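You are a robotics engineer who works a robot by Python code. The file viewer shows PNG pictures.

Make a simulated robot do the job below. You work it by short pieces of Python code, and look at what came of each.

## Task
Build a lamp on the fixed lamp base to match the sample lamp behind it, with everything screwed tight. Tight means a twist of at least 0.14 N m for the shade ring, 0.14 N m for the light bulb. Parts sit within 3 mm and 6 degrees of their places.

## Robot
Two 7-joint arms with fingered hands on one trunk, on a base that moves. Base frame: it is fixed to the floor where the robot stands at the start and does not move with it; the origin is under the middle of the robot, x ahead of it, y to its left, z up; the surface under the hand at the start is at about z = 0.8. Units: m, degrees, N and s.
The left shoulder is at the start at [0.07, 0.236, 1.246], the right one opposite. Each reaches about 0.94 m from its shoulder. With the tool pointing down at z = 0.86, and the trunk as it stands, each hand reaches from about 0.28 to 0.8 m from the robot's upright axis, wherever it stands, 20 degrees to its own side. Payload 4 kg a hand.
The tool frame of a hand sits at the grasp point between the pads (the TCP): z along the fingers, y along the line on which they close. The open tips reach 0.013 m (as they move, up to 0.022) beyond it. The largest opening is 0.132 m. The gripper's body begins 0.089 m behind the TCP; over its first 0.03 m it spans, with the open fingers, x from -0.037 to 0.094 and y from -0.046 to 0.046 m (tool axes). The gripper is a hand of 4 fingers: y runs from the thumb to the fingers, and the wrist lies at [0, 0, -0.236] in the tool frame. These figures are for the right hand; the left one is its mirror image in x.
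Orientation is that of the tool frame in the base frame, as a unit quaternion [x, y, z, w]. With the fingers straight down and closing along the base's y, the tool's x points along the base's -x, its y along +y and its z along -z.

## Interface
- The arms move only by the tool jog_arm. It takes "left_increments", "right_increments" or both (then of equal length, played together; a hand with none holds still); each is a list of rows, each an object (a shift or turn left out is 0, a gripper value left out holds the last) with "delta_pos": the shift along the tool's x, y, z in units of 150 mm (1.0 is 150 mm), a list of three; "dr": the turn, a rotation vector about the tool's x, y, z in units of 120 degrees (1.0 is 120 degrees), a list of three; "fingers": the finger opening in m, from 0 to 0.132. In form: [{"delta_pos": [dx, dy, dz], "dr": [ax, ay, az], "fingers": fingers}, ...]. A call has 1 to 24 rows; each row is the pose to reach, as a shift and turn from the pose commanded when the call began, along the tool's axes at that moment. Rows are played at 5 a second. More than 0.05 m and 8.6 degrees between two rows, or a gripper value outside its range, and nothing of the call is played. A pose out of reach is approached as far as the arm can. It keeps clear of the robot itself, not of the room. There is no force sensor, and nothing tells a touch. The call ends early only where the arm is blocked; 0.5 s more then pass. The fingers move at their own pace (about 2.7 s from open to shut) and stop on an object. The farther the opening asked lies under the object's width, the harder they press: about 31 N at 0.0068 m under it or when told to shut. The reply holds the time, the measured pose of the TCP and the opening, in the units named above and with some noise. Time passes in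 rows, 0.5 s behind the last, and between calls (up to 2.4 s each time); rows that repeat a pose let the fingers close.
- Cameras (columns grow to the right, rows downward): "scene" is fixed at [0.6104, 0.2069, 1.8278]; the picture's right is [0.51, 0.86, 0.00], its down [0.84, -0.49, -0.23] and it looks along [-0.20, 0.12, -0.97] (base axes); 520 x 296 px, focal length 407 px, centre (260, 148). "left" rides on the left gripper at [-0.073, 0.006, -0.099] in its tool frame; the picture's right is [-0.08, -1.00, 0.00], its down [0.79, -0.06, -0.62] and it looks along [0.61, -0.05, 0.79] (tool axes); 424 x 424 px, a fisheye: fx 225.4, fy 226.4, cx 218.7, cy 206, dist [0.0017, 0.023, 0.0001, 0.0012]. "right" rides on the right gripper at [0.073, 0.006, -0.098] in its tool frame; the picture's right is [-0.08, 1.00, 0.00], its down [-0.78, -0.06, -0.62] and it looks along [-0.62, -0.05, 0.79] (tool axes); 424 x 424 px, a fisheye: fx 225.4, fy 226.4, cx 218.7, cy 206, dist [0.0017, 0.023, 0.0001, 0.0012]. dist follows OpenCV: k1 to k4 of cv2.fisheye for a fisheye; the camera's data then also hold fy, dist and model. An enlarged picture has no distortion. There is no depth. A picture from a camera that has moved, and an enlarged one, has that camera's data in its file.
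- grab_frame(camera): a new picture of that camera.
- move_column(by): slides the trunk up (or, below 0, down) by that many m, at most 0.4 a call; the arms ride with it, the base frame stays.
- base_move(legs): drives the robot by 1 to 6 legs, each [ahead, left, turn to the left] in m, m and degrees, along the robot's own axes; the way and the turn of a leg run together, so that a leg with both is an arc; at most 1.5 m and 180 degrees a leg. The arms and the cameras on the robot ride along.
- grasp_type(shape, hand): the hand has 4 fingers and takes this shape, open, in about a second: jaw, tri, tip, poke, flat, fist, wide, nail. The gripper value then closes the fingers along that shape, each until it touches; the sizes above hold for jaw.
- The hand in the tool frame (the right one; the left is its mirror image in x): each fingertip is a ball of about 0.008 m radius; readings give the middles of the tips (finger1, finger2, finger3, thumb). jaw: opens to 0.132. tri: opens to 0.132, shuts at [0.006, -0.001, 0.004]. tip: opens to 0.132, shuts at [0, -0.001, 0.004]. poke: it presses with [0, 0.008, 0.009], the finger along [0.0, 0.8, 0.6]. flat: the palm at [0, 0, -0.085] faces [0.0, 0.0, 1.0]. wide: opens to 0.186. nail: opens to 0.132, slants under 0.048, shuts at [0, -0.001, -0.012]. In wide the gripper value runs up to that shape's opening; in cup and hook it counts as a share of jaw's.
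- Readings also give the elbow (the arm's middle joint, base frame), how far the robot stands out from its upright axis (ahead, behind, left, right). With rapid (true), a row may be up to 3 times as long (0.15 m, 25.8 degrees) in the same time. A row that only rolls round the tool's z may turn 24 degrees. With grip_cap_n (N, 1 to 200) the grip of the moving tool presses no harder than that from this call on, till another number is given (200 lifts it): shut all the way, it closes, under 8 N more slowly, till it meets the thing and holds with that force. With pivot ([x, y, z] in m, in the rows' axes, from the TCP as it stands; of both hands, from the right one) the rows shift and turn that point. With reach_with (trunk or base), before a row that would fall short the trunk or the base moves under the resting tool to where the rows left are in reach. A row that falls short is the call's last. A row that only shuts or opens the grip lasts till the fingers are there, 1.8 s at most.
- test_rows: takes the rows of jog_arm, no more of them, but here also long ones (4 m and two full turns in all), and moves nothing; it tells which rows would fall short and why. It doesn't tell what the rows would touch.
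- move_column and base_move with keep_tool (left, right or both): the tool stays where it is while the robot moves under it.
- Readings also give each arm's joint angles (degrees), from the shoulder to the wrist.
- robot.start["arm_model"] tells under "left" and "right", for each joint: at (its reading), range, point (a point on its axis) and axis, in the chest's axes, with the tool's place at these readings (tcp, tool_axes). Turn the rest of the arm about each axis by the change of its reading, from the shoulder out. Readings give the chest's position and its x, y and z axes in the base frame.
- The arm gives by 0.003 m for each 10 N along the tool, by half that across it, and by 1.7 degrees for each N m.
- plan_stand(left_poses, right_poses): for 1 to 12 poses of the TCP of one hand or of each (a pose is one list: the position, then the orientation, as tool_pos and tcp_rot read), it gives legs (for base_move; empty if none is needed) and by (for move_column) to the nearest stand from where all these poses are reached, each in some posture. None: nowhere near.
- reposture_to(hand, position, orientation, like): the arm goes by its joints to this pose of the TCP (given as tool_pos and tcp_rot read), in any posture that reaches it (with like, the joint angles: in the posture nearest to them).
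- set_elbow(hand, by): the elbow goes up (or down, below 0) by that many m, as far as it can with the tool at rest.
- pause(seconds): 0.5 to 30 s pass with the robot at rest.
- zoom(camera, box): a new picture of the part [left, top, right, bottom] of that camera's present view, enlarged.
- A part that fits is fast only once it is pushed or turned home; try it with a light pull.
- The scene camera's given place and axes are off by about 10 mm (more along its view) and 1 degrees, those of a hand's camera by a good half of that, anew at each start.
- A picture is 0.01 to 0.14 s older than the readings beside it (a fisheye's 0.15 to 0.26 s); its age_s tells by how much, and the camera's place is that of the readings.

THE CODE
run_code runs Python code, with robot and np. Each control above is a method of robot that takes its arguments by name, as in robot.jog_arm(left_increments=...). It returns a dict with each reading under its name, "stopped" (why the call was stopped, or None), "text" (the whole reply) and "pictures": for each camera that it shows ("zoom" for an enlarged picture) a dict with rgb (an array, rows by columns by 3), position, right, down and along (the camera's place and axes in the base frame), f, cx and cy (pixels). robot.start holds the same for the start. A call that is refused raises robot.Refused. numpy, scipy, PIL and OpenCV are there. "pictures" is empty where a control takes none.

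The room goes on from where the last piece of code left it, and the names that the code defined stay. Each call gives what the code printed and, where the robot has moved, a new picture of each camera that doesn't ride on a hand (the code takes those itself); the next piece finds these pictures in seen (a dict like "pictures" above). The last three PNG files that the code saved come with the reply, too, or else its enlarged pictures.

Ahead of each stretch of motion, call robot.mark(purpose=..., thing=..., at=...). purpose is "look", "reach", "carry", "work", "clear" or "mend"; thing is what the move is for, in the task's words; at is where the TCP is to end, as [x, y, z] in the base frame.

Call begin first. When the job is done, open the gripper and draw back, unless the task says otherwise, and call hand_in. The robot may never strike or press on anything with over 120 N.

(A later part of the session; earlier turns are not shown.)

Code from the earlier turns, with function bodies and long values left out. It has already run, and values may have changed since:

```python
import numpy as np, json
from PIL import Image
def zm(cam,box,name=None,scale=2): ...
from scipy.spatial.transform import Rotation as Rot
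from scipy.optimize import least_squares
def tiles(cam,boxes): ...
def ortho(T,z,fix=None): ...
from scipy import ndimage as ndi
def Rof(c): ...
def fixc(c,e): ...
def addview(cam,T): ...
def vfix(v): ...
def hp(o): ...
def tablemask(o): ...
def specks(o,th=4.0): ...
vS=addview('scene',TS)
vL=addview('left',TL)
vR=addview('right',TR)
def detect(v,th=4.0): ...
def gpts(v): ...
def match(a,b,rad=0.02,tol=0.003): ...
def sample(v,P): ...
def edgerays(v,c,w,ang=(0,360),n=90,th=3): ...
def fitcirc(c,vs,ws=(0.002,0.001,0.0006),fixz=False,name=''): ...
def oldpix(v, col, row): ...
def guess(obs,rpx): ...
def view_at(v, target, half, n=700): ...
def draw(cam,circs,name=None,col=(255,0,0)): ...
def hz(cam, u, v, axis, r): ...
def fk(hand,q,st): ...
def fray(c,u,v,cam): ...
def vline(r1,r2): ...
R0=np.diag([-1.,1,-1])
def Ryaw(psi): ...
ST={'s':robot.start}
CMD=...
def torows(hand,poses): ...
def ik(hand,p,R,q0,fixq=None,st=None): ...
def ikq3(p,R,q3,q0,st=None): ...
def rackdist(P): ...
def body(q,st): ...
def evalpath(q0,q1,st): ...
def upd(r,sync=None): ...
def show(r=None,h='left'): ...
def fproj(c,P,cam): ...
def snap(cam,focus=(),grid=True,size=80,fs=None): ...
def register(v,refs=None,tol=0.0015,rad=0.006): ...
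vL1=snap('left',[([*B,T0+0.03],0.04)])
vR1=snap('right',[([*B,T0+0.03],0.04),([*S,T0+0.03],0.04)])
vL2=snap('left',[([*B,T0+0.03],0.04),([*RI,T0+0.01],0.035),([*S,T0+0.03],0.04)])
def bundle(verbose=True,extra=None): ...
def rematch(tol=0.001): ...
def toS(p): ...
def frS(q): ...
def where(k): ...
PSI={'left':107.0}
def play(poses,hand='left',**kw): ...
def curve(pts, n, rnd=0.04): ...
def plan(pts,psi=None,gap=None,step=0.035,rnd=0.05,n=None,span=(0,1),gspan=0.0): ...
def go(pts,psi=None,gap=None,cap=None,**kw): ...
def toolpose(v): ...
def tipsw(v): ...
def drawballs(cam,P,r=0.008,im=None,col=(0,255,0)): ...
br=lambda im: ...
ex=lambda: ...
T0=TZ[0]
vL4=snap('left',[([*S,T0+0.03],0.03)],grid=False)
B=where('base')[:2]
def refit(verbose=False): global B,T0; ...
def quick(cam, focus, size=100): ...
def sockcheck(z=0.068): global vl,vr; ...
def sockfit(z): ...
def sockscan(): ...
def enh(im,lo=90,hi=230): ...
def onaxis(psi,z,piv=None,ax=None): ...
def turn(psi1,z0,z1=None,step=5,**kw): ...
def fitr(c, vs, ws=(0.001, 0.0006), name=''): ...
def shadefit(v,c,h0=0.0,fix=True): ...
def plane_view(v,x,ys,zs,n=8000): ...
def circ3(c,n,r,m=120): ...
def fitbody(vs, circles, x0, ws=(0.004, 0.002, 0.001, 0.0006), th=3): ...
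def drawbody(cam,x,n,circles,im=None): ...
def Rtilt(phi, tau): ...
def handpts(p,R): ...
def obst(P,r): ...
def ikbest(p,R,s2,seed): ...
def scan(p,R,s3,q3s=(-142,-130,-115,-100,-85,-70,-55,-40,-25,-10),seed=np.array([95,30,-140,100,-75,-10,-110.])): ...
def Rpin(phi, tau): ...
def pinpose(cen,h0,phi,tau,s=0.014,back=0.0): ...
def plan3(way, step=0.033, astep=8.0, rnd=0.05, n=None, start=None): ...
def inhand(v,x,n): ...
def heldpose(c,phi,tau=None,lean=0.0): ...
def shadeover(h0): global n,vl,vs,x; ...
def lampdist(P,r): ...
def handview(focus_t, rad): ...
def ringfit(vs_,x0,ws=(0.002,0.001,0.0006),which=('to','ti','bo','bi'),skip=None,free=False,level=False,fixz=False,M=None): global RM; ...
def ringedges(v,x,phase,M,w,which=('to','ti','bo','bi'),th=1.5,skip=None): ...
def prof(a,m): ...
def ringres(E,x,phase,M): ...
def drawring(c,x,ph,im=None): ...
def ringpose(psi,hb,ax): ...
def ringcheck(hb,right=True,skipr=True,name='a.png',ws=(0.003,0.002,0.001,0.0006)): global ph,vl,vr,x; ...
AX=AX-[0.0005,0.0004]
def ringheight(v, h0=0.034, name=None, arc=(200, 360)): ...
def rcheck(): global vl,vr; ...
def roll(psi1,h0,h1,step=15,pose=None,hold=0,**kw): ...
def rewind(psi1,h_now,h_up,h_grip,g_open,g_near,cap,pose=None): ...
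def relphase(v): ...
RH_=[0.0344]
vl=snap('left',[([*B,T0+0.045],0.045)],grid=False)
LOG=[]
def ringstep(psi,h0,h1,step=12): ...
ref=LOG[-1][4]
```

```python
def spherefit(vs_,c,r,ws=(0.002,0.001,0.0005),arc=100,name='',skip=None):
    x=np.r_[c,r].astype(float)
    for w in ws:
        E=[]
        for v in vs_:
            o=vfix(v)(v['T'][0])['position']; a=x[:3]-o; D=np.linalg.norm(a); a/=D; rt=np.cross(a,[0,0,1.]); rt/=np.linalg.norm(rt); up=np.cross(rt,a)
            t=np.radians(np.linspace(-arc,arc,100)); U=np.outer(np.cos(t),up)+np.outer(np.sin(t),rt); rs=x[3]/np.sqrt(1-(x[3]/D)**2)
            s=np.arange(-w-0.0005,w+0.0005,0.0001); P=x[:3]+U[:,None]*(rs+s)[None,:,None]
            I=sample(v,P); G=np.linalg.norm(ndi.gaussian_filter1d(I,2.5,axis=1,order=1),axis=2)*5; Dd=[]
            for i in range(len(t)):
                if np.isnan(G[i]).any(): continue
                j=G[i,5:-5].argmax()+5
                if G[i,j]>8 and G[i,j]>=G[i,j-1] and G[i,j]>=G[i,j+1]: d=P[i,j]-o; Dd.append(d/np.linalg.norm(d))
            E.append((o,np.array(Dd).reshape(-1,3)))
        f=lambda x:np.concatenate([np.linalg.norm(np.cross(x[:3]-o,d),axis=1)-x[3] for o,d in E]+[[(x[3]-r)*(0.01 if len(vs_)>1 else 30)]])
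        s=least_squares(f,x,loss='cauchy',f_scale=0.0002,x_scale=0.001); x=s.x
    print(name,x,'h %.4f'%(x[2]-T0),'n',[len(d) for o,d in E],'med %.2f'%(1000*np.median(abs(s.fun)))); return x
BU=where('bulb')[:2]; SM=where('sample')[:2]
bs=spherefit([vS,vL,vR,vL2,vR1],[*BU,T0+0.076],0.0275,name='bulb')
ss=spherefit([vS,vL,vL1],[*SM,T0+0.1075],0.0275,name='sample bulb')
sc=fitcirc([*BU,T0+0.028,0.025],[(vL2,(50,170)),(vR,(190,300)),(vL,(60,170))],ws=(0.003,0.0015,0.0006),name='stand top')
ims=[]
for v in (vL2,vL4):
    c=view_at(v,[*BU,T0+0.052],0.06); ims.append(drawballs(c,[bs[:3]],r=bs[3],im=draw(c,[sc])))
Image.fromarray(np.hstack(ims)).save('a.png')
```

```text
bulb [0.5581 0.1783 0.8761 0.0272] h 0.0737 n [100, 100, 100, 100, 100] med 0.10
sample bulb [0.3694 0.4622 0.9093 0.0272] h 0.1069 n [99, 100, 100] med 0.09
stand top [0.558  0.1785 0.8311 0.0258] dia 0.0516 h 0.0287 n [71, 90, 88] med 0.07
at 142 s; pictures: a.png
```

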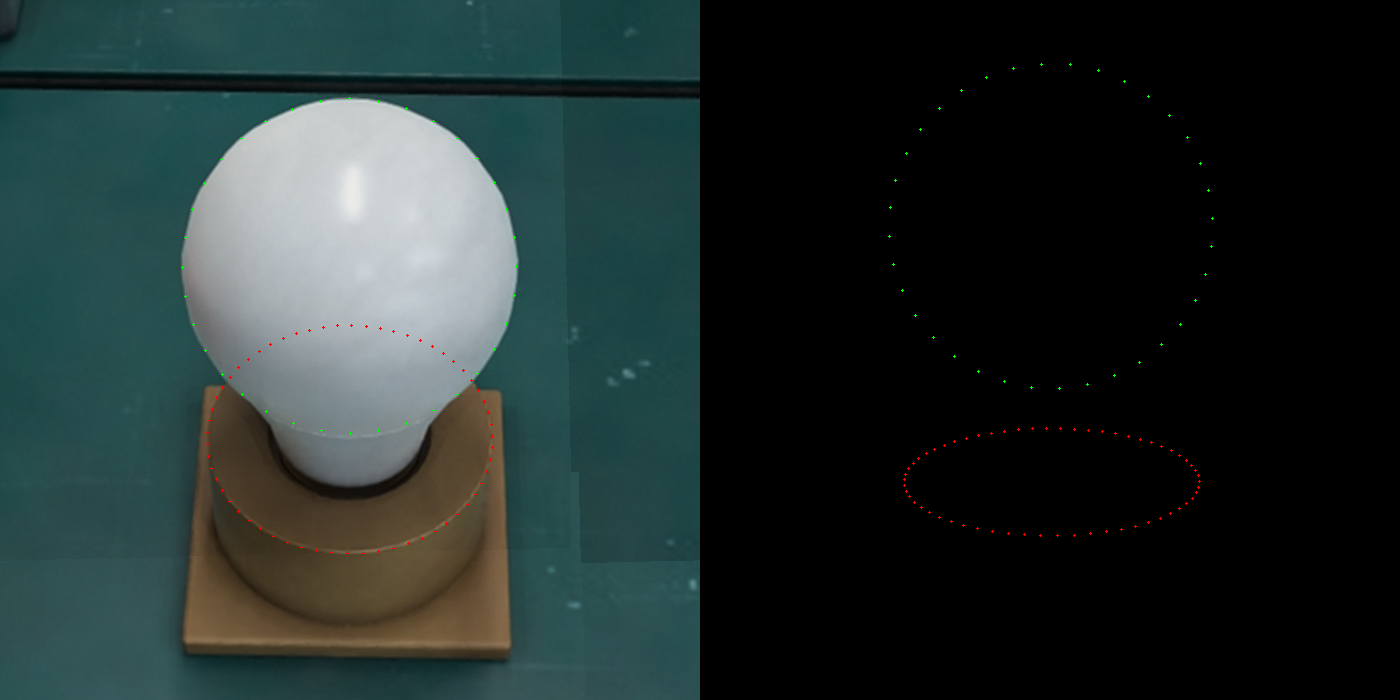

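```python
BU=bs[:2].copy()
robot.mark(purpose='clear',thing='shade ring',at=[float(B[0]),float(B[1]),float(T0+0.10)])
r=play([(*ringpose(80.5,0.031,AX),0.066),(*ringpose(80.5,0.034,AX),None),(*ringpose(80.5,0.041,AX),None),(*ringpose(80.5,0.056,AX),None)]); show(r)
robot.mark(purpose='reach',thing='light bulb',at=[float(BU[0]),float(BU[1]),float(T0+0.078)])
Rb=Ryaw(180); p0=CMD['left'][0]
way=[([*p0[:2],T0+0.15],Ryaw(100)),([*BU,T0+0.16],Ryaw(175)),([*BU,T0+0.125],Rb)]
poses=plan3(way,step=0.035,astep=8.3,rnd=0.05); poses=[(p,R,0.078 if i>=2 else None) for i,(p,R,_) in enumerate(poses)]+[poses[-1]]
print(len(poses),np.min([obst(*handpts(p,R)) for p,R,_ in poses],0),robot.test_rows(left_increments=torows('left',poses))['text'])
r=play(poses); show(r); PSI['left']=180
vs=dict(vS); vs['T']=[zm('scene',[204,120,310,182]),zm('scene',[236,140,280,165])]
vr=quick('right',[([*B,T0+0.045],0.04),([*B,T0+0.05],0.075),([*BU,T0+0.075],0.04)]); hb,ph_,im=ringheight(vr)
x,n=fitbody([vs,vr],[(0.0292,0.0686)],[*B,T0+0.03,0,0],ws=(0.002,0.001,0.0006)); print('shade off',(x[:2]-B)*1000)
Image.fromarray(np.hstack([view_at(vs,[*B,T0+0.05],0.075)['rgb'],im])).save('b.png')
vl=quick('left',[([*BU,T0+0.075],0.035)]); print('cmd',CMD['left'][0])
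Image.fromarray(vl['full']['rgb']).resize((848,848),Image.LANCZOS).save('a.png')
```

```text
t 143.2 stop None pos [0.4138, 0.2993, 0.8737] yaw 80.2 z [-0.004 -0.001 -1.   ] gap 0.0662
   q [84.2, 72.1, -97.8, 121.6, -79.5, -8.5, -51.0] elbow [0.2191, 0.4957, 1.2481] chest [0.0192, -0.0576, 1.2645] 
   tips [[-0.0226, 0.0401, 0.0049], [0.0, 0.0431, 0.0049], [0.0233, 0.0389, 0.0061], [0.0004, -0.0435, 0.0028]]
22 [0.072 0.063 0.01  0.239] every row is in reach
left fingertips at the last pose, as now bent (base frame): [[0.535, 0.138, 0.922], [0.558, 0.136, 0.922], [0.581, 0.139, 0.921], [0.558, 0.222, 0.924]]
t 147.8 stop None pos [0.5585, 0.1775, 0.9265] yaw -179.9 z [-0.004 -0.004 -1.   ] gap 0.0766
   q [104.6, 39.1, -116.3, 98.4, -71.5, 8.7, 58.2] elbow [0.3641, 0.3719, 1.3258] chest [0.0211, -0.0586, 1.268] 
   tips [[-0.0232, 0.0473, 0.0049], [-0.0004, 0.0464, 0.0049], [0.0229, 0.0466, 0.0065], [-0.0002, -0.0483, 0.0034]]
right matches 385 own [-0.3  0.7 -0.6] [-0.05  0.04 -0.1 ] tool [ 0.5751 -0.0519  1.0981]
ring bottom 0.0320 phase 6.0 score 9.38
origin [0.4155 0.2979 0.8325] h 0.0301 tilt deg [-0.03  0.07] n [56, 80] med 0.09
shade off [ 0.3066 -1.4937]
left matches 203 own [ 2.8  3.1 -2.2] [ 0.08 -0.27  0.56] tool [0.559  0.1798 0.9313]
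cmd [0.5581 0.1783 0.9274]
at 148 s; pictures: scene, b.png, a.png
```

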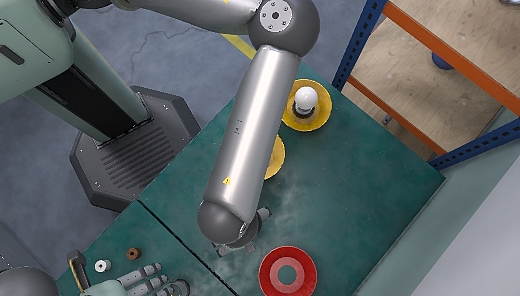

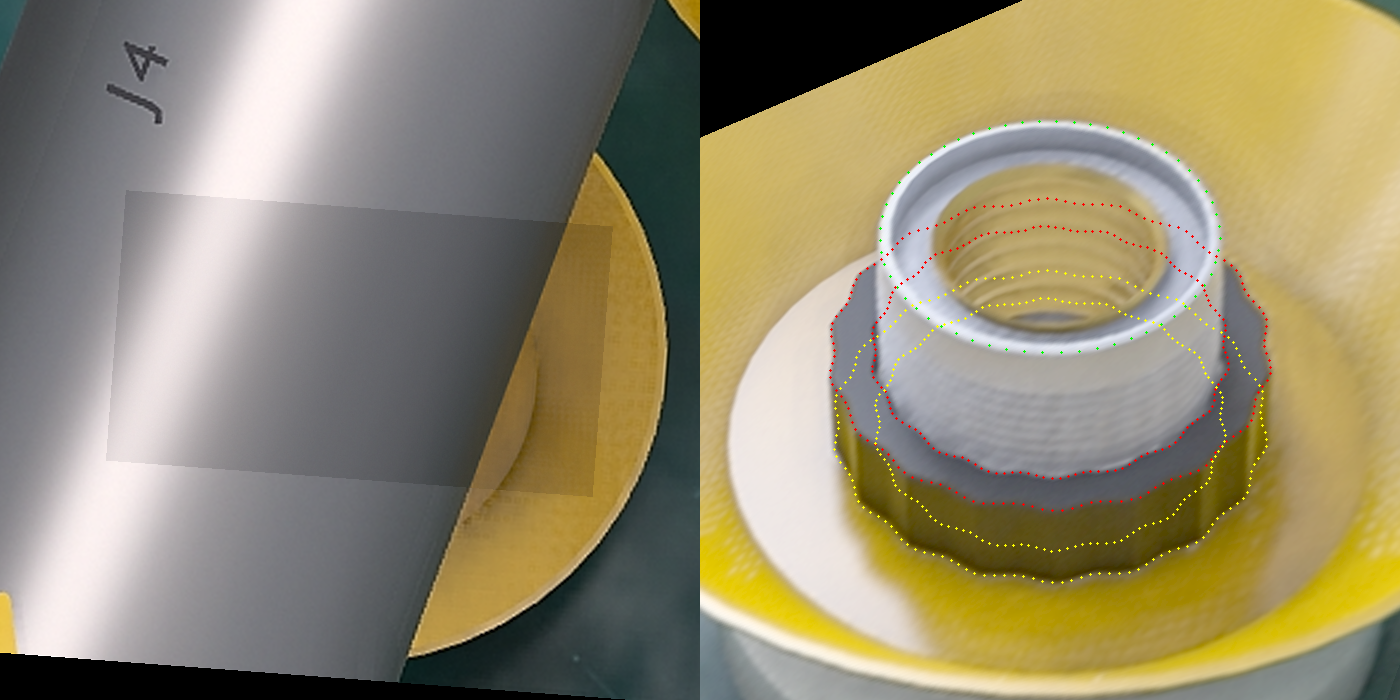

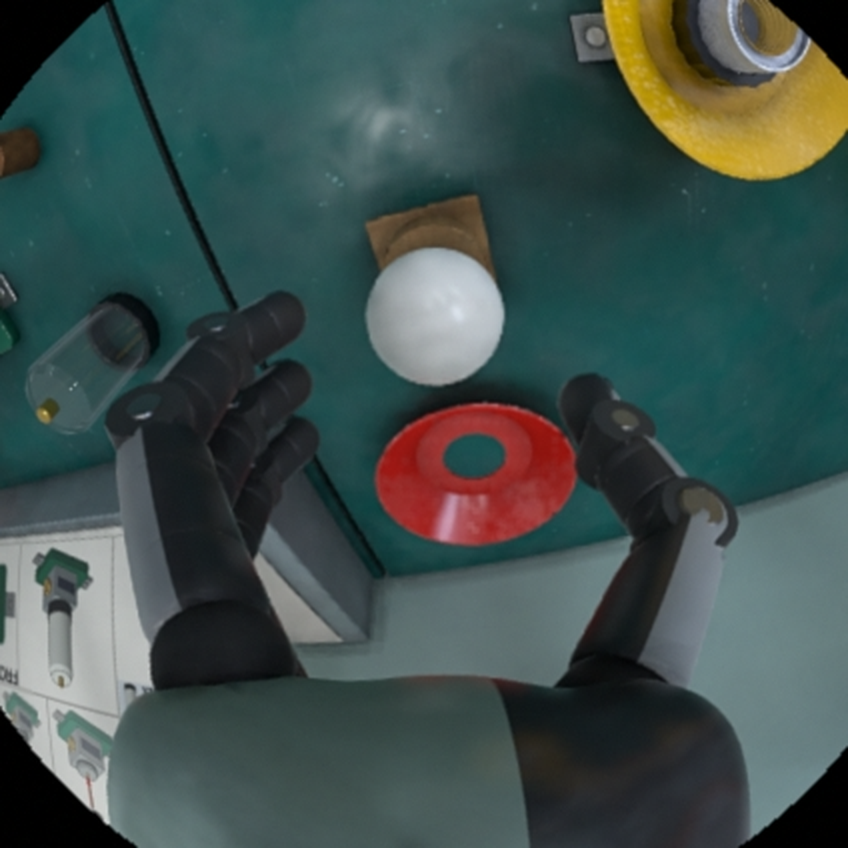

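```python
pg=np.r_[BU+[-0.0004,0.0],T0+0.077]-Rb@np.array([0,-0.0012,0])
poses=plan3([(pg,Rb)],n=6)+[(pg,Rb,None),(pg,Rb,0.0)]
r=play(poses,grip_cap_n=10); show(r)
vl=quick('left',[([*BU,T0+0.075],0.035)]); vr=quick('right',[([*BU,T0+0.06],0.06)])
b1=spherefit([vl,vr],bs[:3],0.0272,name='bulb'); TP=tipsw(vl); print(TP-b1[:3])
ims=[]
for v in (vl,vr):
    c=view_at(v,[*BU,T0+0.06],0.065); ims.append(drawballs(c,[b1[:3]],r=b1[3]))
Image.fromarray(np.hstack(ims)).save('a.png')
```

```text
t 150.9 stop None pos [0.5581, 0.1772, 0.8794] yaw 180.0 z [-0.004 -0.004 -1.   ] gap 0.046
   q [99.1, 38.1, -117.4, 96.0, -67.6, 4.9, 57.1] elbow [0.3738, 0.3716, 1.2991] chest [0.021, -0.0587, 1.268] 
   tips [[-0.0232, 0.0258, 0.005], [0.0, 0.0331, 0.0043], [0.0232, 0.026, 0.0061], [0.0002, -0.036, 0.0043]]
left matches 274 own [ 1.9  0.1 -1.7] [ 0.07 -0.05  0.11] tool [0.5583 0.1797 0.8808]
right matches 351 own [-0.2  0.7 -0.5] [-0.05  0.04 -0.09] tool [ 0.5751 -0.0519  1.0981]
bulb [0.5583 0.1786 0.876  0.027 ] h 0.0737 n [97, 33] med 0.09
[[-0.0232 -0.0248 -0.0001]
 [-0.     -0.0321  0.0005]
 [ 0.0232 -0.025  -0.0014]
 [ 0.0002  0.037   0.0003]]
at 151 s; pictures: scene, a.png
```

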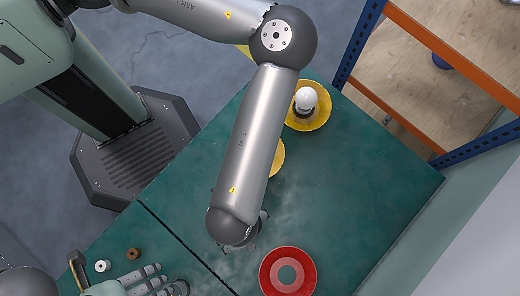

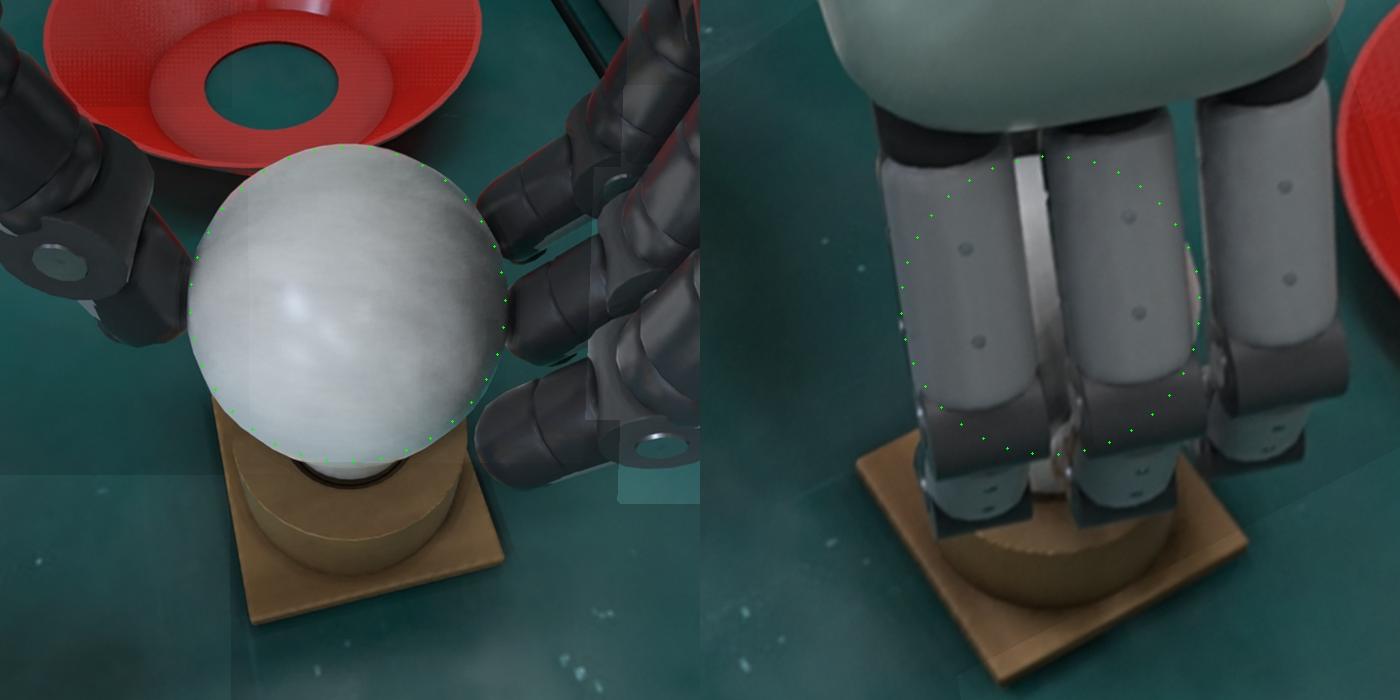

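```python
robot.mark(purpose='carry',thing='light bulb',at=[float(B[0]),float(B[1]),float(T0+0.12)])
poses=plan3([(pg+[0,0,0.04],Rb),(pg+[-0.012,0.012,0.08],Ryaw(215))],step=0.018,astep=8.3,rnd=0.02); poses+=[poses[-1]]*2
r=play(poses); show(r); PSI['left']=215
g=CMD['left'][0]
vl=quick('left',[(g+[0,0,-0.01],0.04)]); vr=quick('right',[(g+[0,0,-0.035],0.055),(g+[0,0,-0.06],0.025)])
pt,Rt=toolpose(vl)
b1=spherefit([vl],pt+Rt@[0,-0.001,0.0045],0.0272,name='bulb'); print('in tool',Rt.T@(b1[:3]-pt))
ims=[]
for v in (vl,vr):
    c=view_at(v,b1[:3]-[0,0,0.025],0.06); c['rgb']=br(c['rgb']); ims.append(drawballs(c,[b1[:3]],r=b1[3],im=draw(c,[[*b1[:2],b1[2]-0.065,0.013],[*b1[:2],b1[2]-0.045,0.013]])))
Image.fromarray(np.hstack(ims)).save('a.png')
```

```text
t 153.8 stop None pos [0.5458, 0.1878, 0.9599] yaw -145.0 z [-0.006  0.    -1.   ] gap 0.043
   q [110.7, 41.2, -118.8, 102.7, -72.3, 11.9, 94.3] elbow [0.3521, 0.3826, 1.3545] chest [0.021, -0.0585, 1.2682] 
   tips [[-0.0236, 0.0227, 0.0043], [0.0, 0.0326, 0.005], [0.0221, 0.0226, 0.0049], [-0.0003, -0.0341, 0.0032]]
left matches 421 own [2.1 1.3 0.9] [ 0.02 -0.01 -0.03] tool [0.5463 0.191  0.9605]
right matches 354 own [-0.4  0.6 -0.6] [-0.04  0.03 -0.1 ] tool [ 0.575  -0.0521  1.0979]
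bulb [0.5468 0.1911 0.9557 0.0272] h 0.1533 n [99] med 0.09
in tool [0.0006 0.0002 0.0048]
at 154 s; pictures: scene, a.png
```

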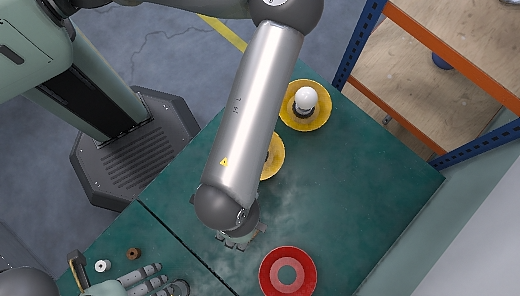

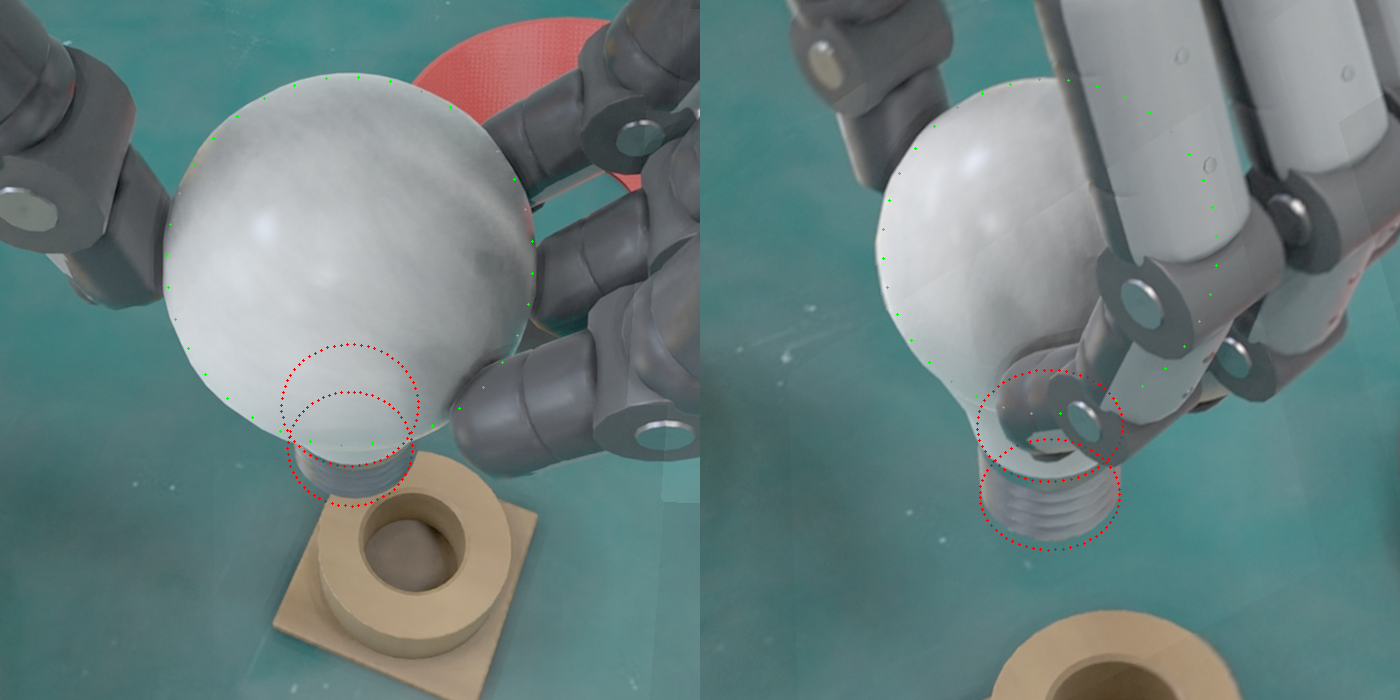

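```python
BO=np.array([0.0002,-0.0005,0.0048])
def bulbpose(psi,hc,ax):
    R=Ryaw(psi); return np.r_[ax,T0+hc]-R@BO,R
AX=B-[0.0003,0.0010]
poses=plan3([bulbpose(285,0.158,AX),bulbpose(290,0.143,AX)],step=0.03,astep=8.3,rnd=0.03); poses+=[poses[-1]]*2
t=robot.test_rows(left_increments=torows('left',poses+[bulbpose(290,0.11,AX)]))['text']; print(len(poses),t)
def bulbcheck(hc):
    global vl,vr,b1
    vl=quick('left',[([*B,T0+hc],0.035),([*B,T0+0.07],0.035)]); vr=quick('right',[([*B,T0+0.075],0.03),([*B,T0+hc-0.015],0.04)])
    pt,Rt=toolpose(vl)
    b1=spherefit([vl],pt+Rt@[0.0003,0,0.0048],0.0272,name='bulb'); print('in tool',Rt.T@(b1[:3]-pt),'off',(b1[:2]-B)*1000)
    ims=[]
    for v in (vl,vr):
        c=view_at(v,[*B,T0+0.08],0.045); c['rgb']=br(c['rgb'])
        im=draw(c,[[*B,b1[2]-0.0635,0.0125],[*B,b1[2]-0.045,0.0125]]); c2=dict(c,rgb=im)
        ims.append(drawballs(c,[b1[:3]],r=b1[3],im=draw(c2,[[*B,T0+0.0655,0.02125],[*B,T0+0.0637,0.015]],col=(0,0,255))))
    Image.fromarray(np.hstack(ims)).save('a.png')
if t.startswith('every'):
    r=play(poses); show(r); PSI['left']=290; bulbcheck(0.143)
```

```text
16 every row is in reach
left fingertips at the last pose, as now bent (base frame): [[0.445, 0.285, 0.912], [0.446, 0.31, 0.912], [0.429, 0.328, 0.912], [0.384, 0.287, 0.914]]
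t 157.1 stop None pos [0.4151, 0.2971, 0.9514] yaw -70.2 z [-0.003 -0.    -1.   ] gap 0.043
   q [117.6, 70.3, -123.5, 126.3, -78.9, 2.9, 163.5] elbow [0.2167, 0.4928, 1.323] chest [0.0187, -0.0575, 1.2701] 
   tips [[-0.0236, 0.0227, 0.0043], [0.0, 0.0326, 0.005], [0.0221, 0.0226, 0.0049], [-0.0003, -0.0341, 0.0032]]
left matches 261 own [-1.   0.9 -1.2] [0.   0.   0.06] tool [0.4157 0.2985 0.952 ]
right matches 462 own [ 0.   0.8 -0.4] [-0.04  0.03 -0.1 ] tool [ 0.5751 -0.0519  1.0981]
bulb [0.4156 0.2992 0.9471 0.0272] h 0.1447 n [99] med 0.08
in tool [0.0008 0.0002 0.0049] off [ 0.4696 -0.2071]
at 157 s; pictures: scene, a.png
```

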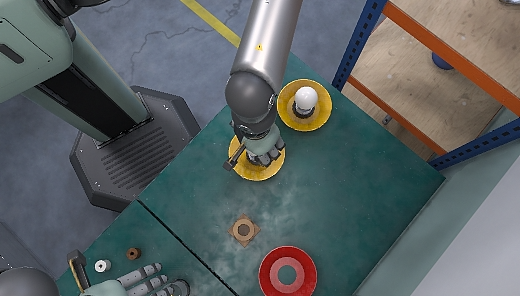

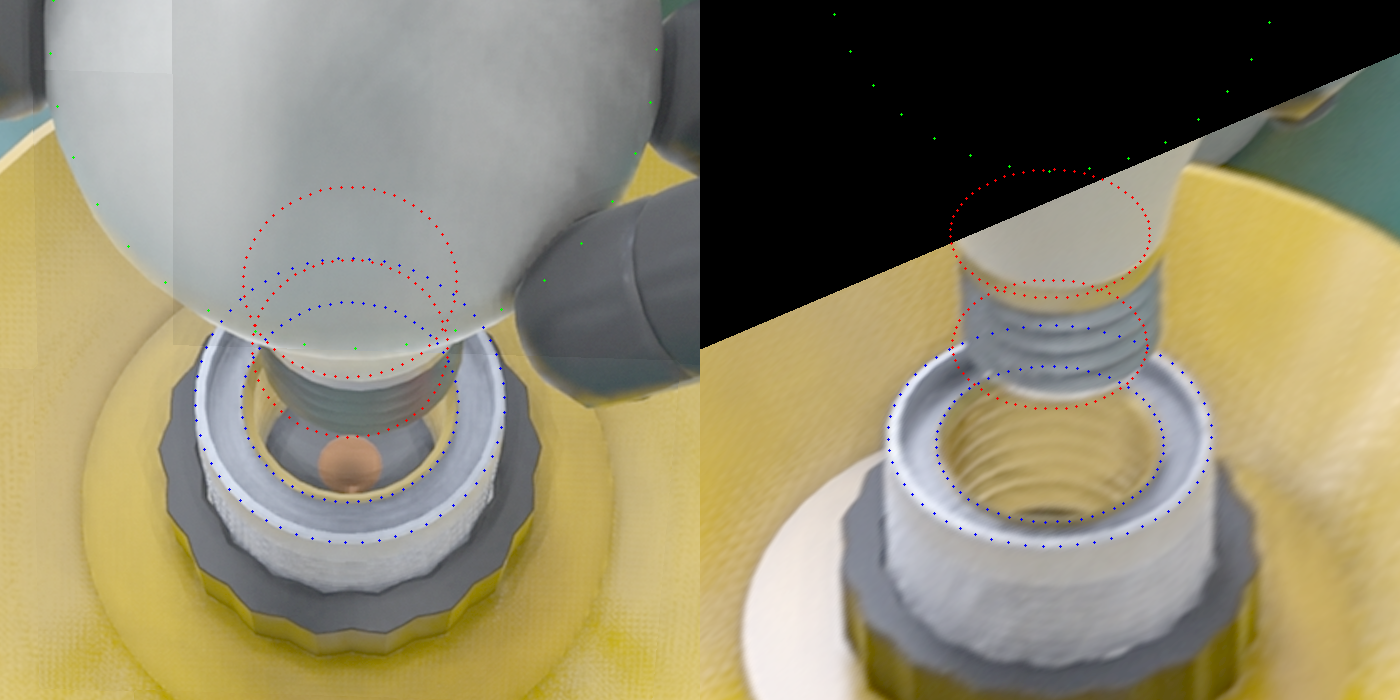

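```python
AX0=AX.copy(); AX1=AX0+[-0.0015,0.0006]; AX=AX0+[-0.0006,0.0003]
for hs,ax in (((0.139,0.133,0.127,0.123,0.120),AX1),((0.117,0.1145),(AX+AX1)/2),((0.112,0.110),AX),((0.108,0.106),AX)):
    r=play([bulbpose(290,hc,ax) for hc in hs]); lag=r['left_tool_pos'][2]-CMD['left'][0][2]
    print(hs[-1],'lag %.4f'%lag,r['left_tool_pos'],r['left_fingertips'])
    if lag>0.003: break
HC=hs[-1]; bulbcheck(HC+lag)
```

```text
0.12 lag -0.0004 [0.414, 0.2986, 0.9268] [[-0.0236, 0.0227, 0.0043], [0.0, 0.0326, 0.005], [0.0221, 0.0226, 0.0049], [-0.0003, -0.0341, 0.0032]]
0.1145 lag 0.0010 [0.4155, 0.2974, 0.9227] [[-0.0236, 0.0227, 0.0043], [0.0, 0.0326, 0.005], [0.0221, 0.0226, 0.0049], [-0.0003, -0.0341, 0.0032]]
0.11 lag 0.0049 [0.4159, 0.2983, 0.9221] [[-0.0236, 0.0227, 0.0043], [0.0, 0.0326, 0.005], [0.0221, 0.0226, 0.0049], [-0.0003, -0.0341, 0.0032]]
left matches 217 own [-0.3  1.4 -0.1] [0.05 0.07 0.05] tool [0.4149 0.2994 0.9236]
right matches 482 own [ 1.1  1.3 -0.4] [ 0.01 -0.06 -0.11] tool [ 0.5747 -0.0521  1.0985]
bulb [0.4148 0.3    0.9195 0.0272] h 0.1171 n [99] med 0.09
in tool [0.0007 0.0002 0.0041] off [-0.329   0.6029]
at 160 s; pictures: scene, a.png
```

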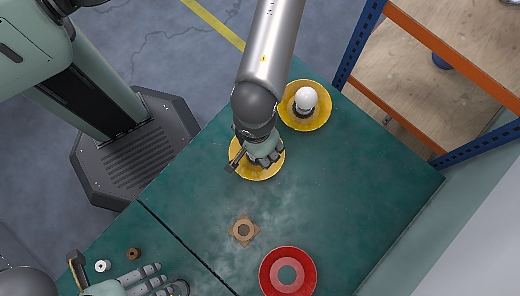

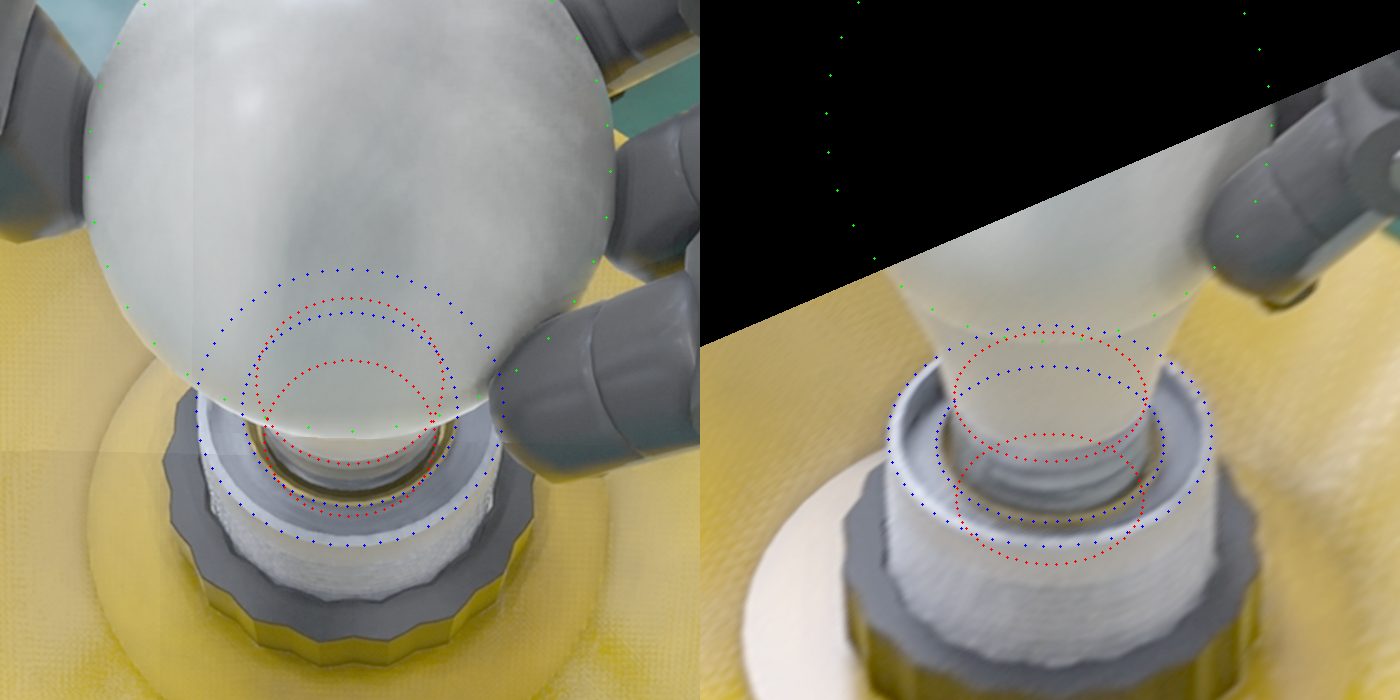

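```python
robot.mark(purpose='work',thing='light bulb',at=[float(B[0]),float(B[1]),float(T0+0.112)])
AX=AX0+[-0.0003,0.0]
r=roll(-37,0.1125,0.1098,step=18,pose=bulbpose,hold=2)
bulbcheck(0.114)
```

```text
Traceback (most recent call last):
  File "code87", line 4, in <module>
    r=roll(-37,0.1125,0.1098,step=18,pose=bulbpose,hold=2)
  File "code73", line 10, in roll
    r=play(poses[i:i+m],**kw)
  File "code22", line 8, in play
    r=robot.jog_arm(**{hand+'_increments':torows(hand,ch)},**kw); upd(r)
Refused: row 1 steps farther than a row can; nothing moved
at 160 s; pictures: scene
```

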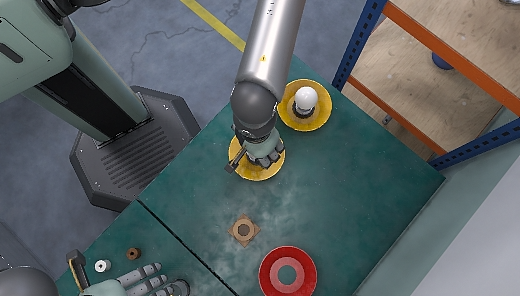

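```python
r=play([bulbpose(285,0.1125,AX)]); PSI['left']=285
r=roll(-37,0.1125,0.1098,step=18,pose=bulbpose,hold=2)
bulbcheck(0.114)
```

```text
t 165.3 stop None pos [0.4157, 0.2992, 0.9186] yaw -37.0 z [-0.002  0.007 -1.   ] gap 0.0437
   q [120.1, 68.2, -132.4, 125.4, -72.6, 0.4, -163.6] elbow [0.2241, 0.4896, 1.321] chest [0.0188, -0.0581, 1.2626] 
   tips [[-0.0236, 0.0227, 0.0043], [0.0004, 0.0334, 0.0051], [0.0234, 0.0237, 0.0059], [-0.0003, -0.0341, 0.0032]]
   yaw lag 0.02 z lag 0.0016
left matches 306 own [-0.6  0.3  0.1] [ 0.09  0.36 -0.43] tool [0.4152 0.2991 0.9196]
right matches 456 own [-0.1  0.9 -0.6] [ 0.13  0.   -0.07] tool [ 0.575  -0.0521  1.0982]
bulb [0.4149 0.3001 0.9163 0.0272] h 0.1139 n [98] med 0.09
in tool [0.0008 0.0005 0.0033] off [-0.2763  0.6458]
at 165 s; pictures: scene, a.png
```

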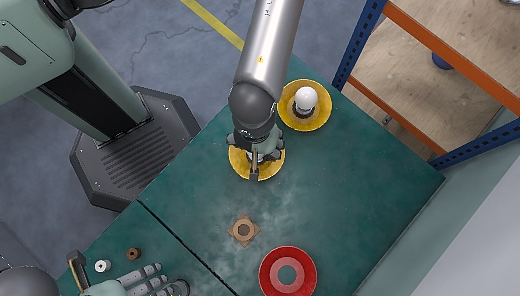

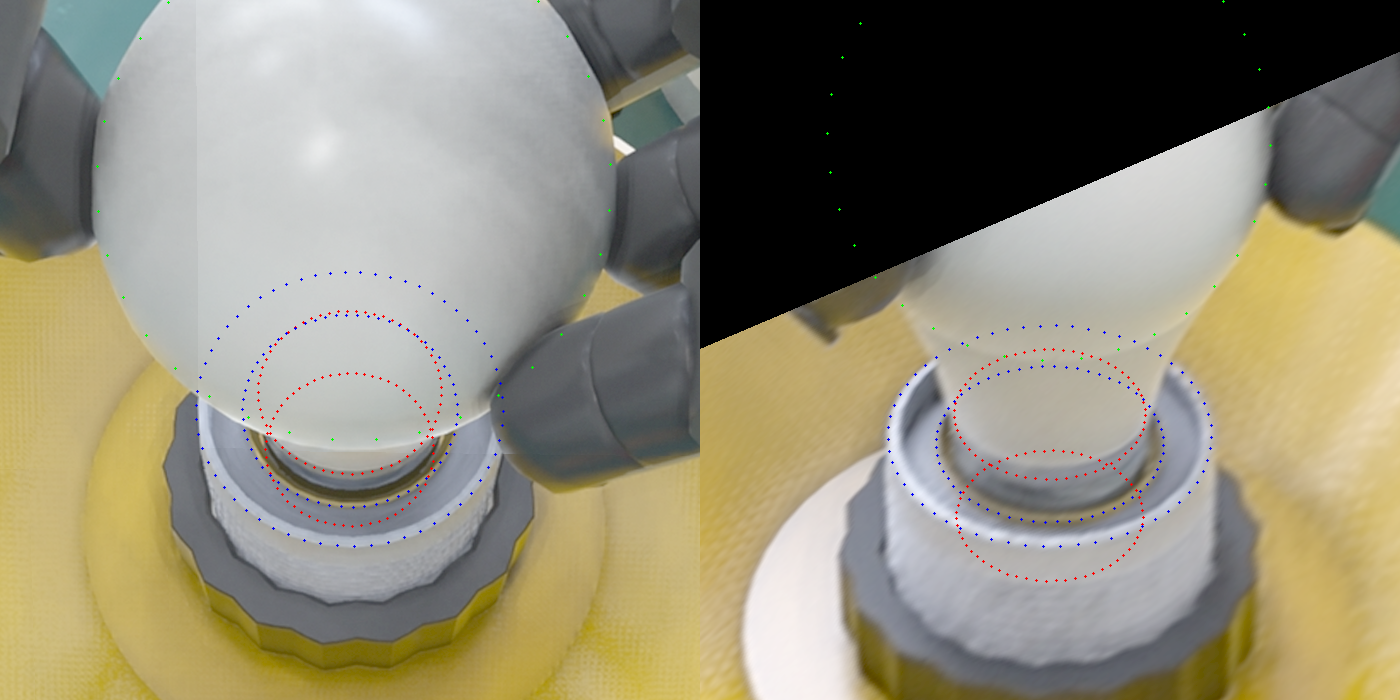

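```python
def rewindb(psi1,h,cap=10):
    ps0=PSI['left']; poses=[(*bulbpose(ps0,h,AX),None),(*bulbpose(ps0,h,AX),0.068)]
    n=int(np.ceil(abs(psi1-ps0)/21.5)); t=np.linspace(0,1,n+2)[1:]; u=0.88*t+0.12*(0.5-0.5*np.cos(np.pi*t))
    rl=[(*bulbpose(ps0+(psi1-ps0)*s,h,AX),None) for s in u]; k=len(rl)//2 if abs(psi1-ps0)>170 else 0
    if k:
        r=play(poses+rl[:k]); poses=[]
        if r['stopped'] or 'short' in r['text']: return r
    r=play(poses+rl[k:]+[(*bulbpose(psi1,h,AX),0.0)],grip_cap_n=cap); PSI['left']=psi1; show(r); return r
r=rewindb(293,0.1122)
r=roll(-40,0.1118,0.1080,step=19,pose=bulbpose,hold=2)
bulbcheck(0.1107)
```

```text
t 172.4 stop None pos [0.4162, 0.2988, 0.9193] yaw -67.3 z [ 0.001 -0.003 -1.   ] gap 0.0459
   q [107.3, 71.2, -117.9, 124.6, -77.2, -2.1, 164.6] elbow [0.2211, 0.4972, 1.2999] chest [0.0193, -0.0582, 1.2711] 
   tips [[-0.0226, 0.0239, 0.0052], [0.0006, 0.0343, 0.0058], [0.023, 0.0256, 0.0043], [-0.0001, -0.0364, 0.0027]]
t 177.8 stop None pos [0.4151, 0.2992, 0.9163] yaw -40.1 z [-0.001 -0.002 -1.   ] gap 0.0424
   q [115.5, 69.1, -128.7, 124.7, -73.0, -1.0, -167.8] elbow [0.2271, 0.4889, 1.3151] chest [0.0195, -0.0582, 1.269] 
   tips [[-0.0235, 0.0214, 0.0051], [-0.0003, 0.0312, 0.0044], [0.0227, 0.0233, 0.0047], [0.0001, -0.0337, 0.0031]]
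   yaw lag -0.13 z lag 0.0011
left matches 305 own [0.2 1.7 0.3] [-0.03 -0.04  0.  ] tool [0.4152 0.2988 0.917 ]
right matches 459 own [-0.1  0.9 -0.8] [ 0.14 -0.01 -0.07] tool [ 0.5751 -0.0521  1.0983]
bulb [0.4137 0.3001 0.9131 0.0272] h 0.1107 n [99] med 0.09
in tool [0.0019 0.     0.0039] off [-1.4688  0.6443]
at 178 s; pictures: scene, a.png
```

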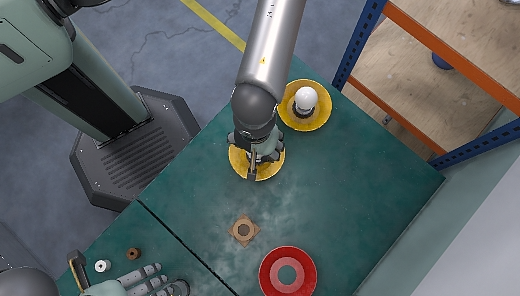

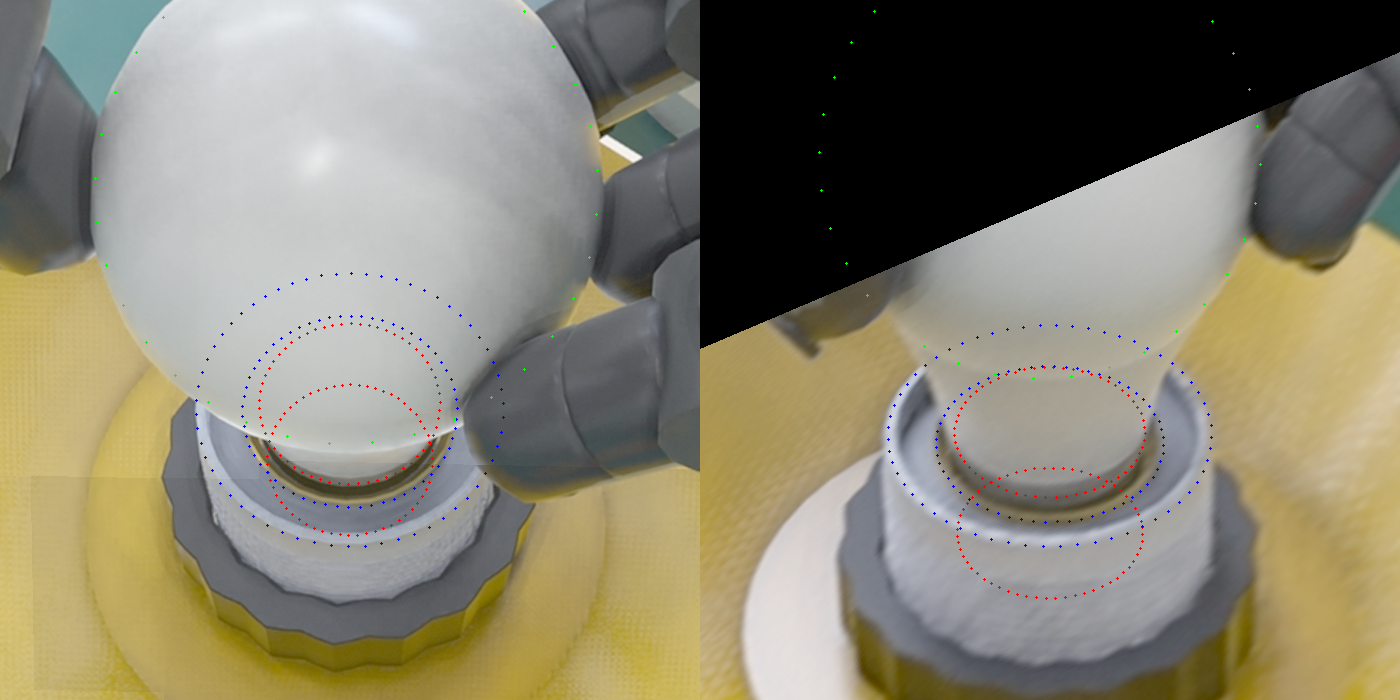

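```python
r=rewindb(293,0.1092,cap=9)
r=roll(20,0.1088,0.1058,step=19,pose=bulbpose,hold=2)
bulbcheck(0.108)
```

```text
t 184.9 stop None pos [0.416, 0.2992, 0.9167] yaw -67.3 z [-0.001 -0.002 -1.   ] gap 0.045
   q [104.3, 71.1, -115.7, 124.0, -77.4, -3.0, 164.4] elbow [0.2242, 0.4962, 1.2966] chest [0.0193, -0.0579, 1.2752] 
   tips [[-0.0226, 0.0243, 0.0047], [0.0, 0.0325, 0.0054], [0.0228, 0.0237, 0.006], [0.0002, -0.0373, 0.0038]]
t 189.7 stop None pos [0.4139, 0.3, 0.9138] yaw 20.0 z [-0.004  0.001 -1.   ] gap 0.0419
   q [114.5, 69.4, -128.0, 124.7, -73.1, -1.5, -107.7] elbow [0.2258, 0.4927, 1.316] chest [0.0195, -0.0571, 1.2702] 
   tips [[-0.0231, 0.0197, 0.0048], [-0.0001, 0.0314, 0.0049], [0.0234, 0.0239, 0.0049], [-0.0001, -0.0355, 0.0043]]
   yaw lag 0.04 z lag 0.0008
left matches 292 own [ 0.5  0.2 -0.6] [ 0.03 -0.14  0.09] tool [0.4157 0.2994 0.9147]
right matches 456 own [-0.1  1.2 -1.1] [ 0.11  0.   -0.04] tool [ 0.5752 -0.052   1.099 ]
bulb [0.4136 0.2978 0.9105 0.0272] h 0.1081 n [100] med 0.09
in tool [ 0.0025 -0.0008  0.0042] off [-1.5886 -1.6164]
at 190 s; pictures: scene, a.png
```

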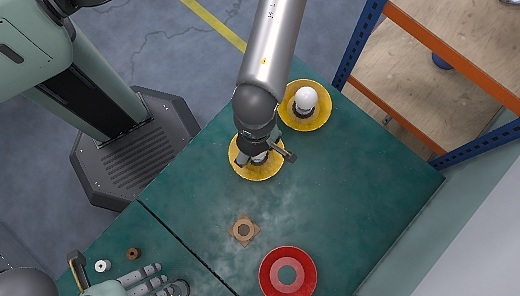

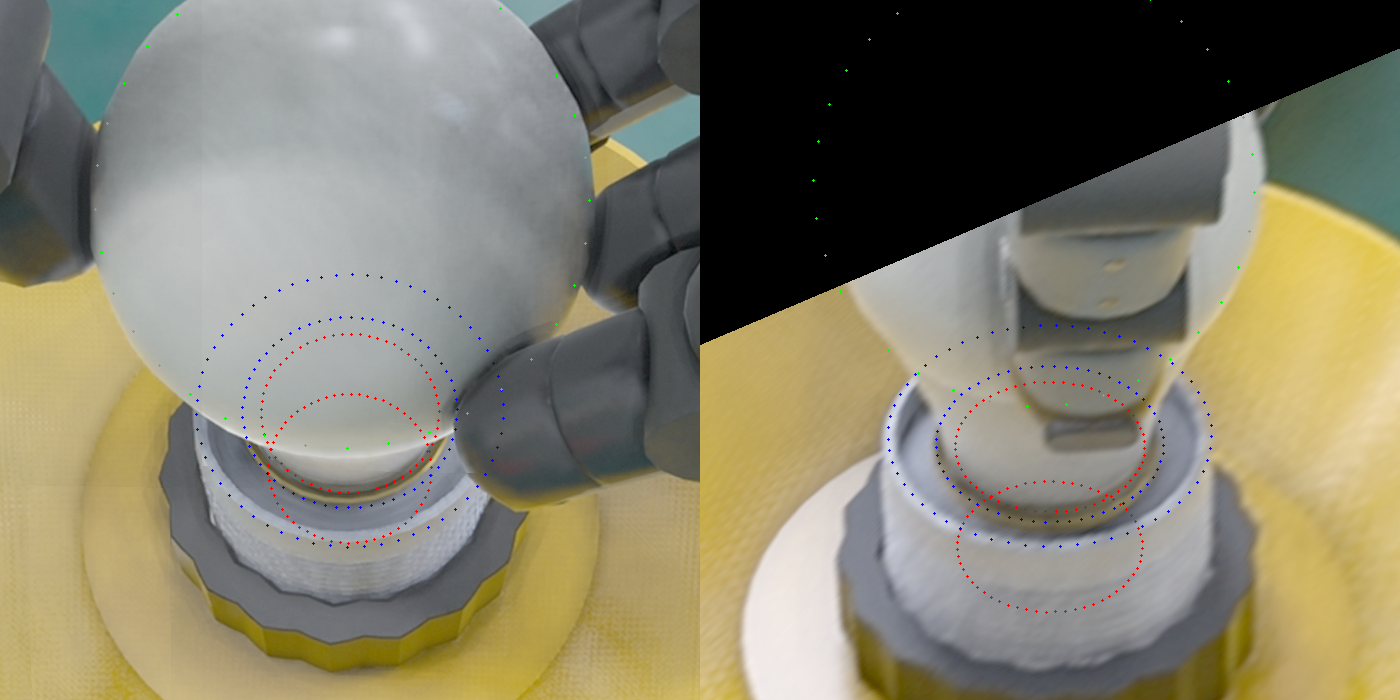

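```python
r=rewindb(235,0.1068,cap=9)
def unwrap():
    s=ST['s']; p=np.array(s['left_tool_pos']); v=snap('left',[(p+[0,0,-0.004],0.03)],grid=False)
    pt,Rt=toolpose(v)
    import io,contextlib
    with contextlib.redirect_stdout(io.StringIO()): b=spherefit([v],pt+Rt@[0.001,0,0.0045],0.0272,ws=(0.003,0.002,0.001,0.0005))
    lat=np.radians(np.arange(5,66,0.5))[:,None]; lon=np.radians(np.arange(-70,70.1,0.5))[None]
    D=np.stack([-np.cos(lat)*np.cos(lon),np.cos(lat)*np.sin(lon),-np.sin(lat)+0*lon],-1)@Rt.T
    I=sample(v,b[:3]+0.0272*D).mean(2); I=np.log(np.nan_to_num(I,nan=150)+5)
    H=ndi.gaussian_filter(I,1.6)-ndi.gaussian_filter(I,6); return np.clip(H,-0.008,0.008),Rt.T@(b[:3]-pt)
def slip(a,b):
    sc=[]
    for k in range(-60,61):
        A_=a[:,61:-61]; B_=b[:,61+k:b.shape[1]-61+k]; sc.append(np.corrcoef(A_.ravel(),B_.ravel())[0,1])
    k=int(np.argmax(sc)); return (k-60)*0.5,round(float(sc[k]),2),round(float(sc[60]),2)
BL=[]; UW=[]
def bulbstep(psi,h0,h1,step=15):
    r=roll(psi,h0,h1,step=step,pose=bulbpose,hold=2); M=Rot.from_quat(r['left_tcp_rot']).as_matrix()@R0.T; lag=(np.degrees(np.arctan2(M[1,0],M[0,0]))-psi+180)%360-180
    H,c=unwrap(); sl=slip(UW[-1],H) if UW else None; UW.append(H); BL.append((psi,round(float(lag),2),r['left_joint angles'][6],sl,np.round(c*1000,1).tolist())); print('>>',BL[-1])
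    Image.fromarray(np.clip(128+np.vstack([u[::-1] for u in UW[-4:]])*14000,0,255).astype(np.uint8)).resize((843,3*122*len(UW[-4:]))).save('b.png'); return BL[-1]
bulbstep(160,0.1066,0.1056,step=19); bulbstep(140,0.1056,0.1053)
bulbcheck(0.107)
```

```text
t 195.7 stop None pos [0.4147, 0.2983, 0.9144] yaw -124.8 z [-0.003 -0.004 -1.   ] gap 0.045
   q [107.8, 70.8, -119.2, 124.4, -76.4, -2.1, 107.0] elbow [0.2239, 0.4941, 1.2983] chest [0.0188, -0.0562, 1.27] 
   tips [[-0.0222, 0.025, 0.0059], [0.0003, 0.0329, 0.0058], [0.0233, 0.0239, 0.0058], [-0.0004, -0.0365, 0.0044]]
t 197.7 stop None pos [0.4141, 0.2993, 0.9138] yaw 160.1 z [-0.002 -0.002 -1.   ] gap 0.0428
   q [110.7, 70.4, -123.0, 124.7, -75.1, -2.0, 32.1] elbow [0.2231, 0.4931, 1.3037] chest [0.0187, -0.0562, 1.2695] 
   tips [[-0.0228, 0.0217, 0.0055], [-0.0003, 0.0316, 0.0051], [0.0228, 0.0215, 0.0052], [-0.0005, -0.0348, 0.0036]]
   yaw lag 0.08 z lag 0.0010
>> (160, 0.08, 32.1, None, [0.6, -0.9, 3.8])
t 198.7 stop None pos [0.4143, 0.2991, 0.9137] yaw 139.9 z [-0.001  0.003 -1.   ] gap 0.0428
   q [110.3, 70.2, -122.5, 124.7, -75.3, -2.3, 12.2] elbow [0.2237, 0.4937, 1.3013] chest [0.0187, -0.0562, 1.2695] 
   tips [[-0.0228, 0.0217, 0.0055], [-0.0003, 0.0316, 0.0051], [0.0228, 0.0215, 0.0052], [-0.0005, -0.0348, 0.0036]]
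   yaw lag -0.13 z lag 0.0012
>> (140, -0.13, 12.2, (9.5, 0.44, 0.23), [0.5, -0.9, 3.7])
left matches 263 own [ 1.6 -0.7 -1.5] [-0.05  0.02 -0.55] tool [0.4155 0.2999 0.9137]
right matches 451 own [ 0.3  0.9 -1. ] [ 0.12 -0.03 -0.07] tool [ 0.575  -0.0518  1.0984]
bulb [0.4165 0.3003 0.9099 0.0272] h 0.1076 n [99] med 0.09
in tool [ 0.0005 -0.0009  0.0038] off [1.3519 0.8819]
at 199 s; pictures: scene, b.png, a.png
```

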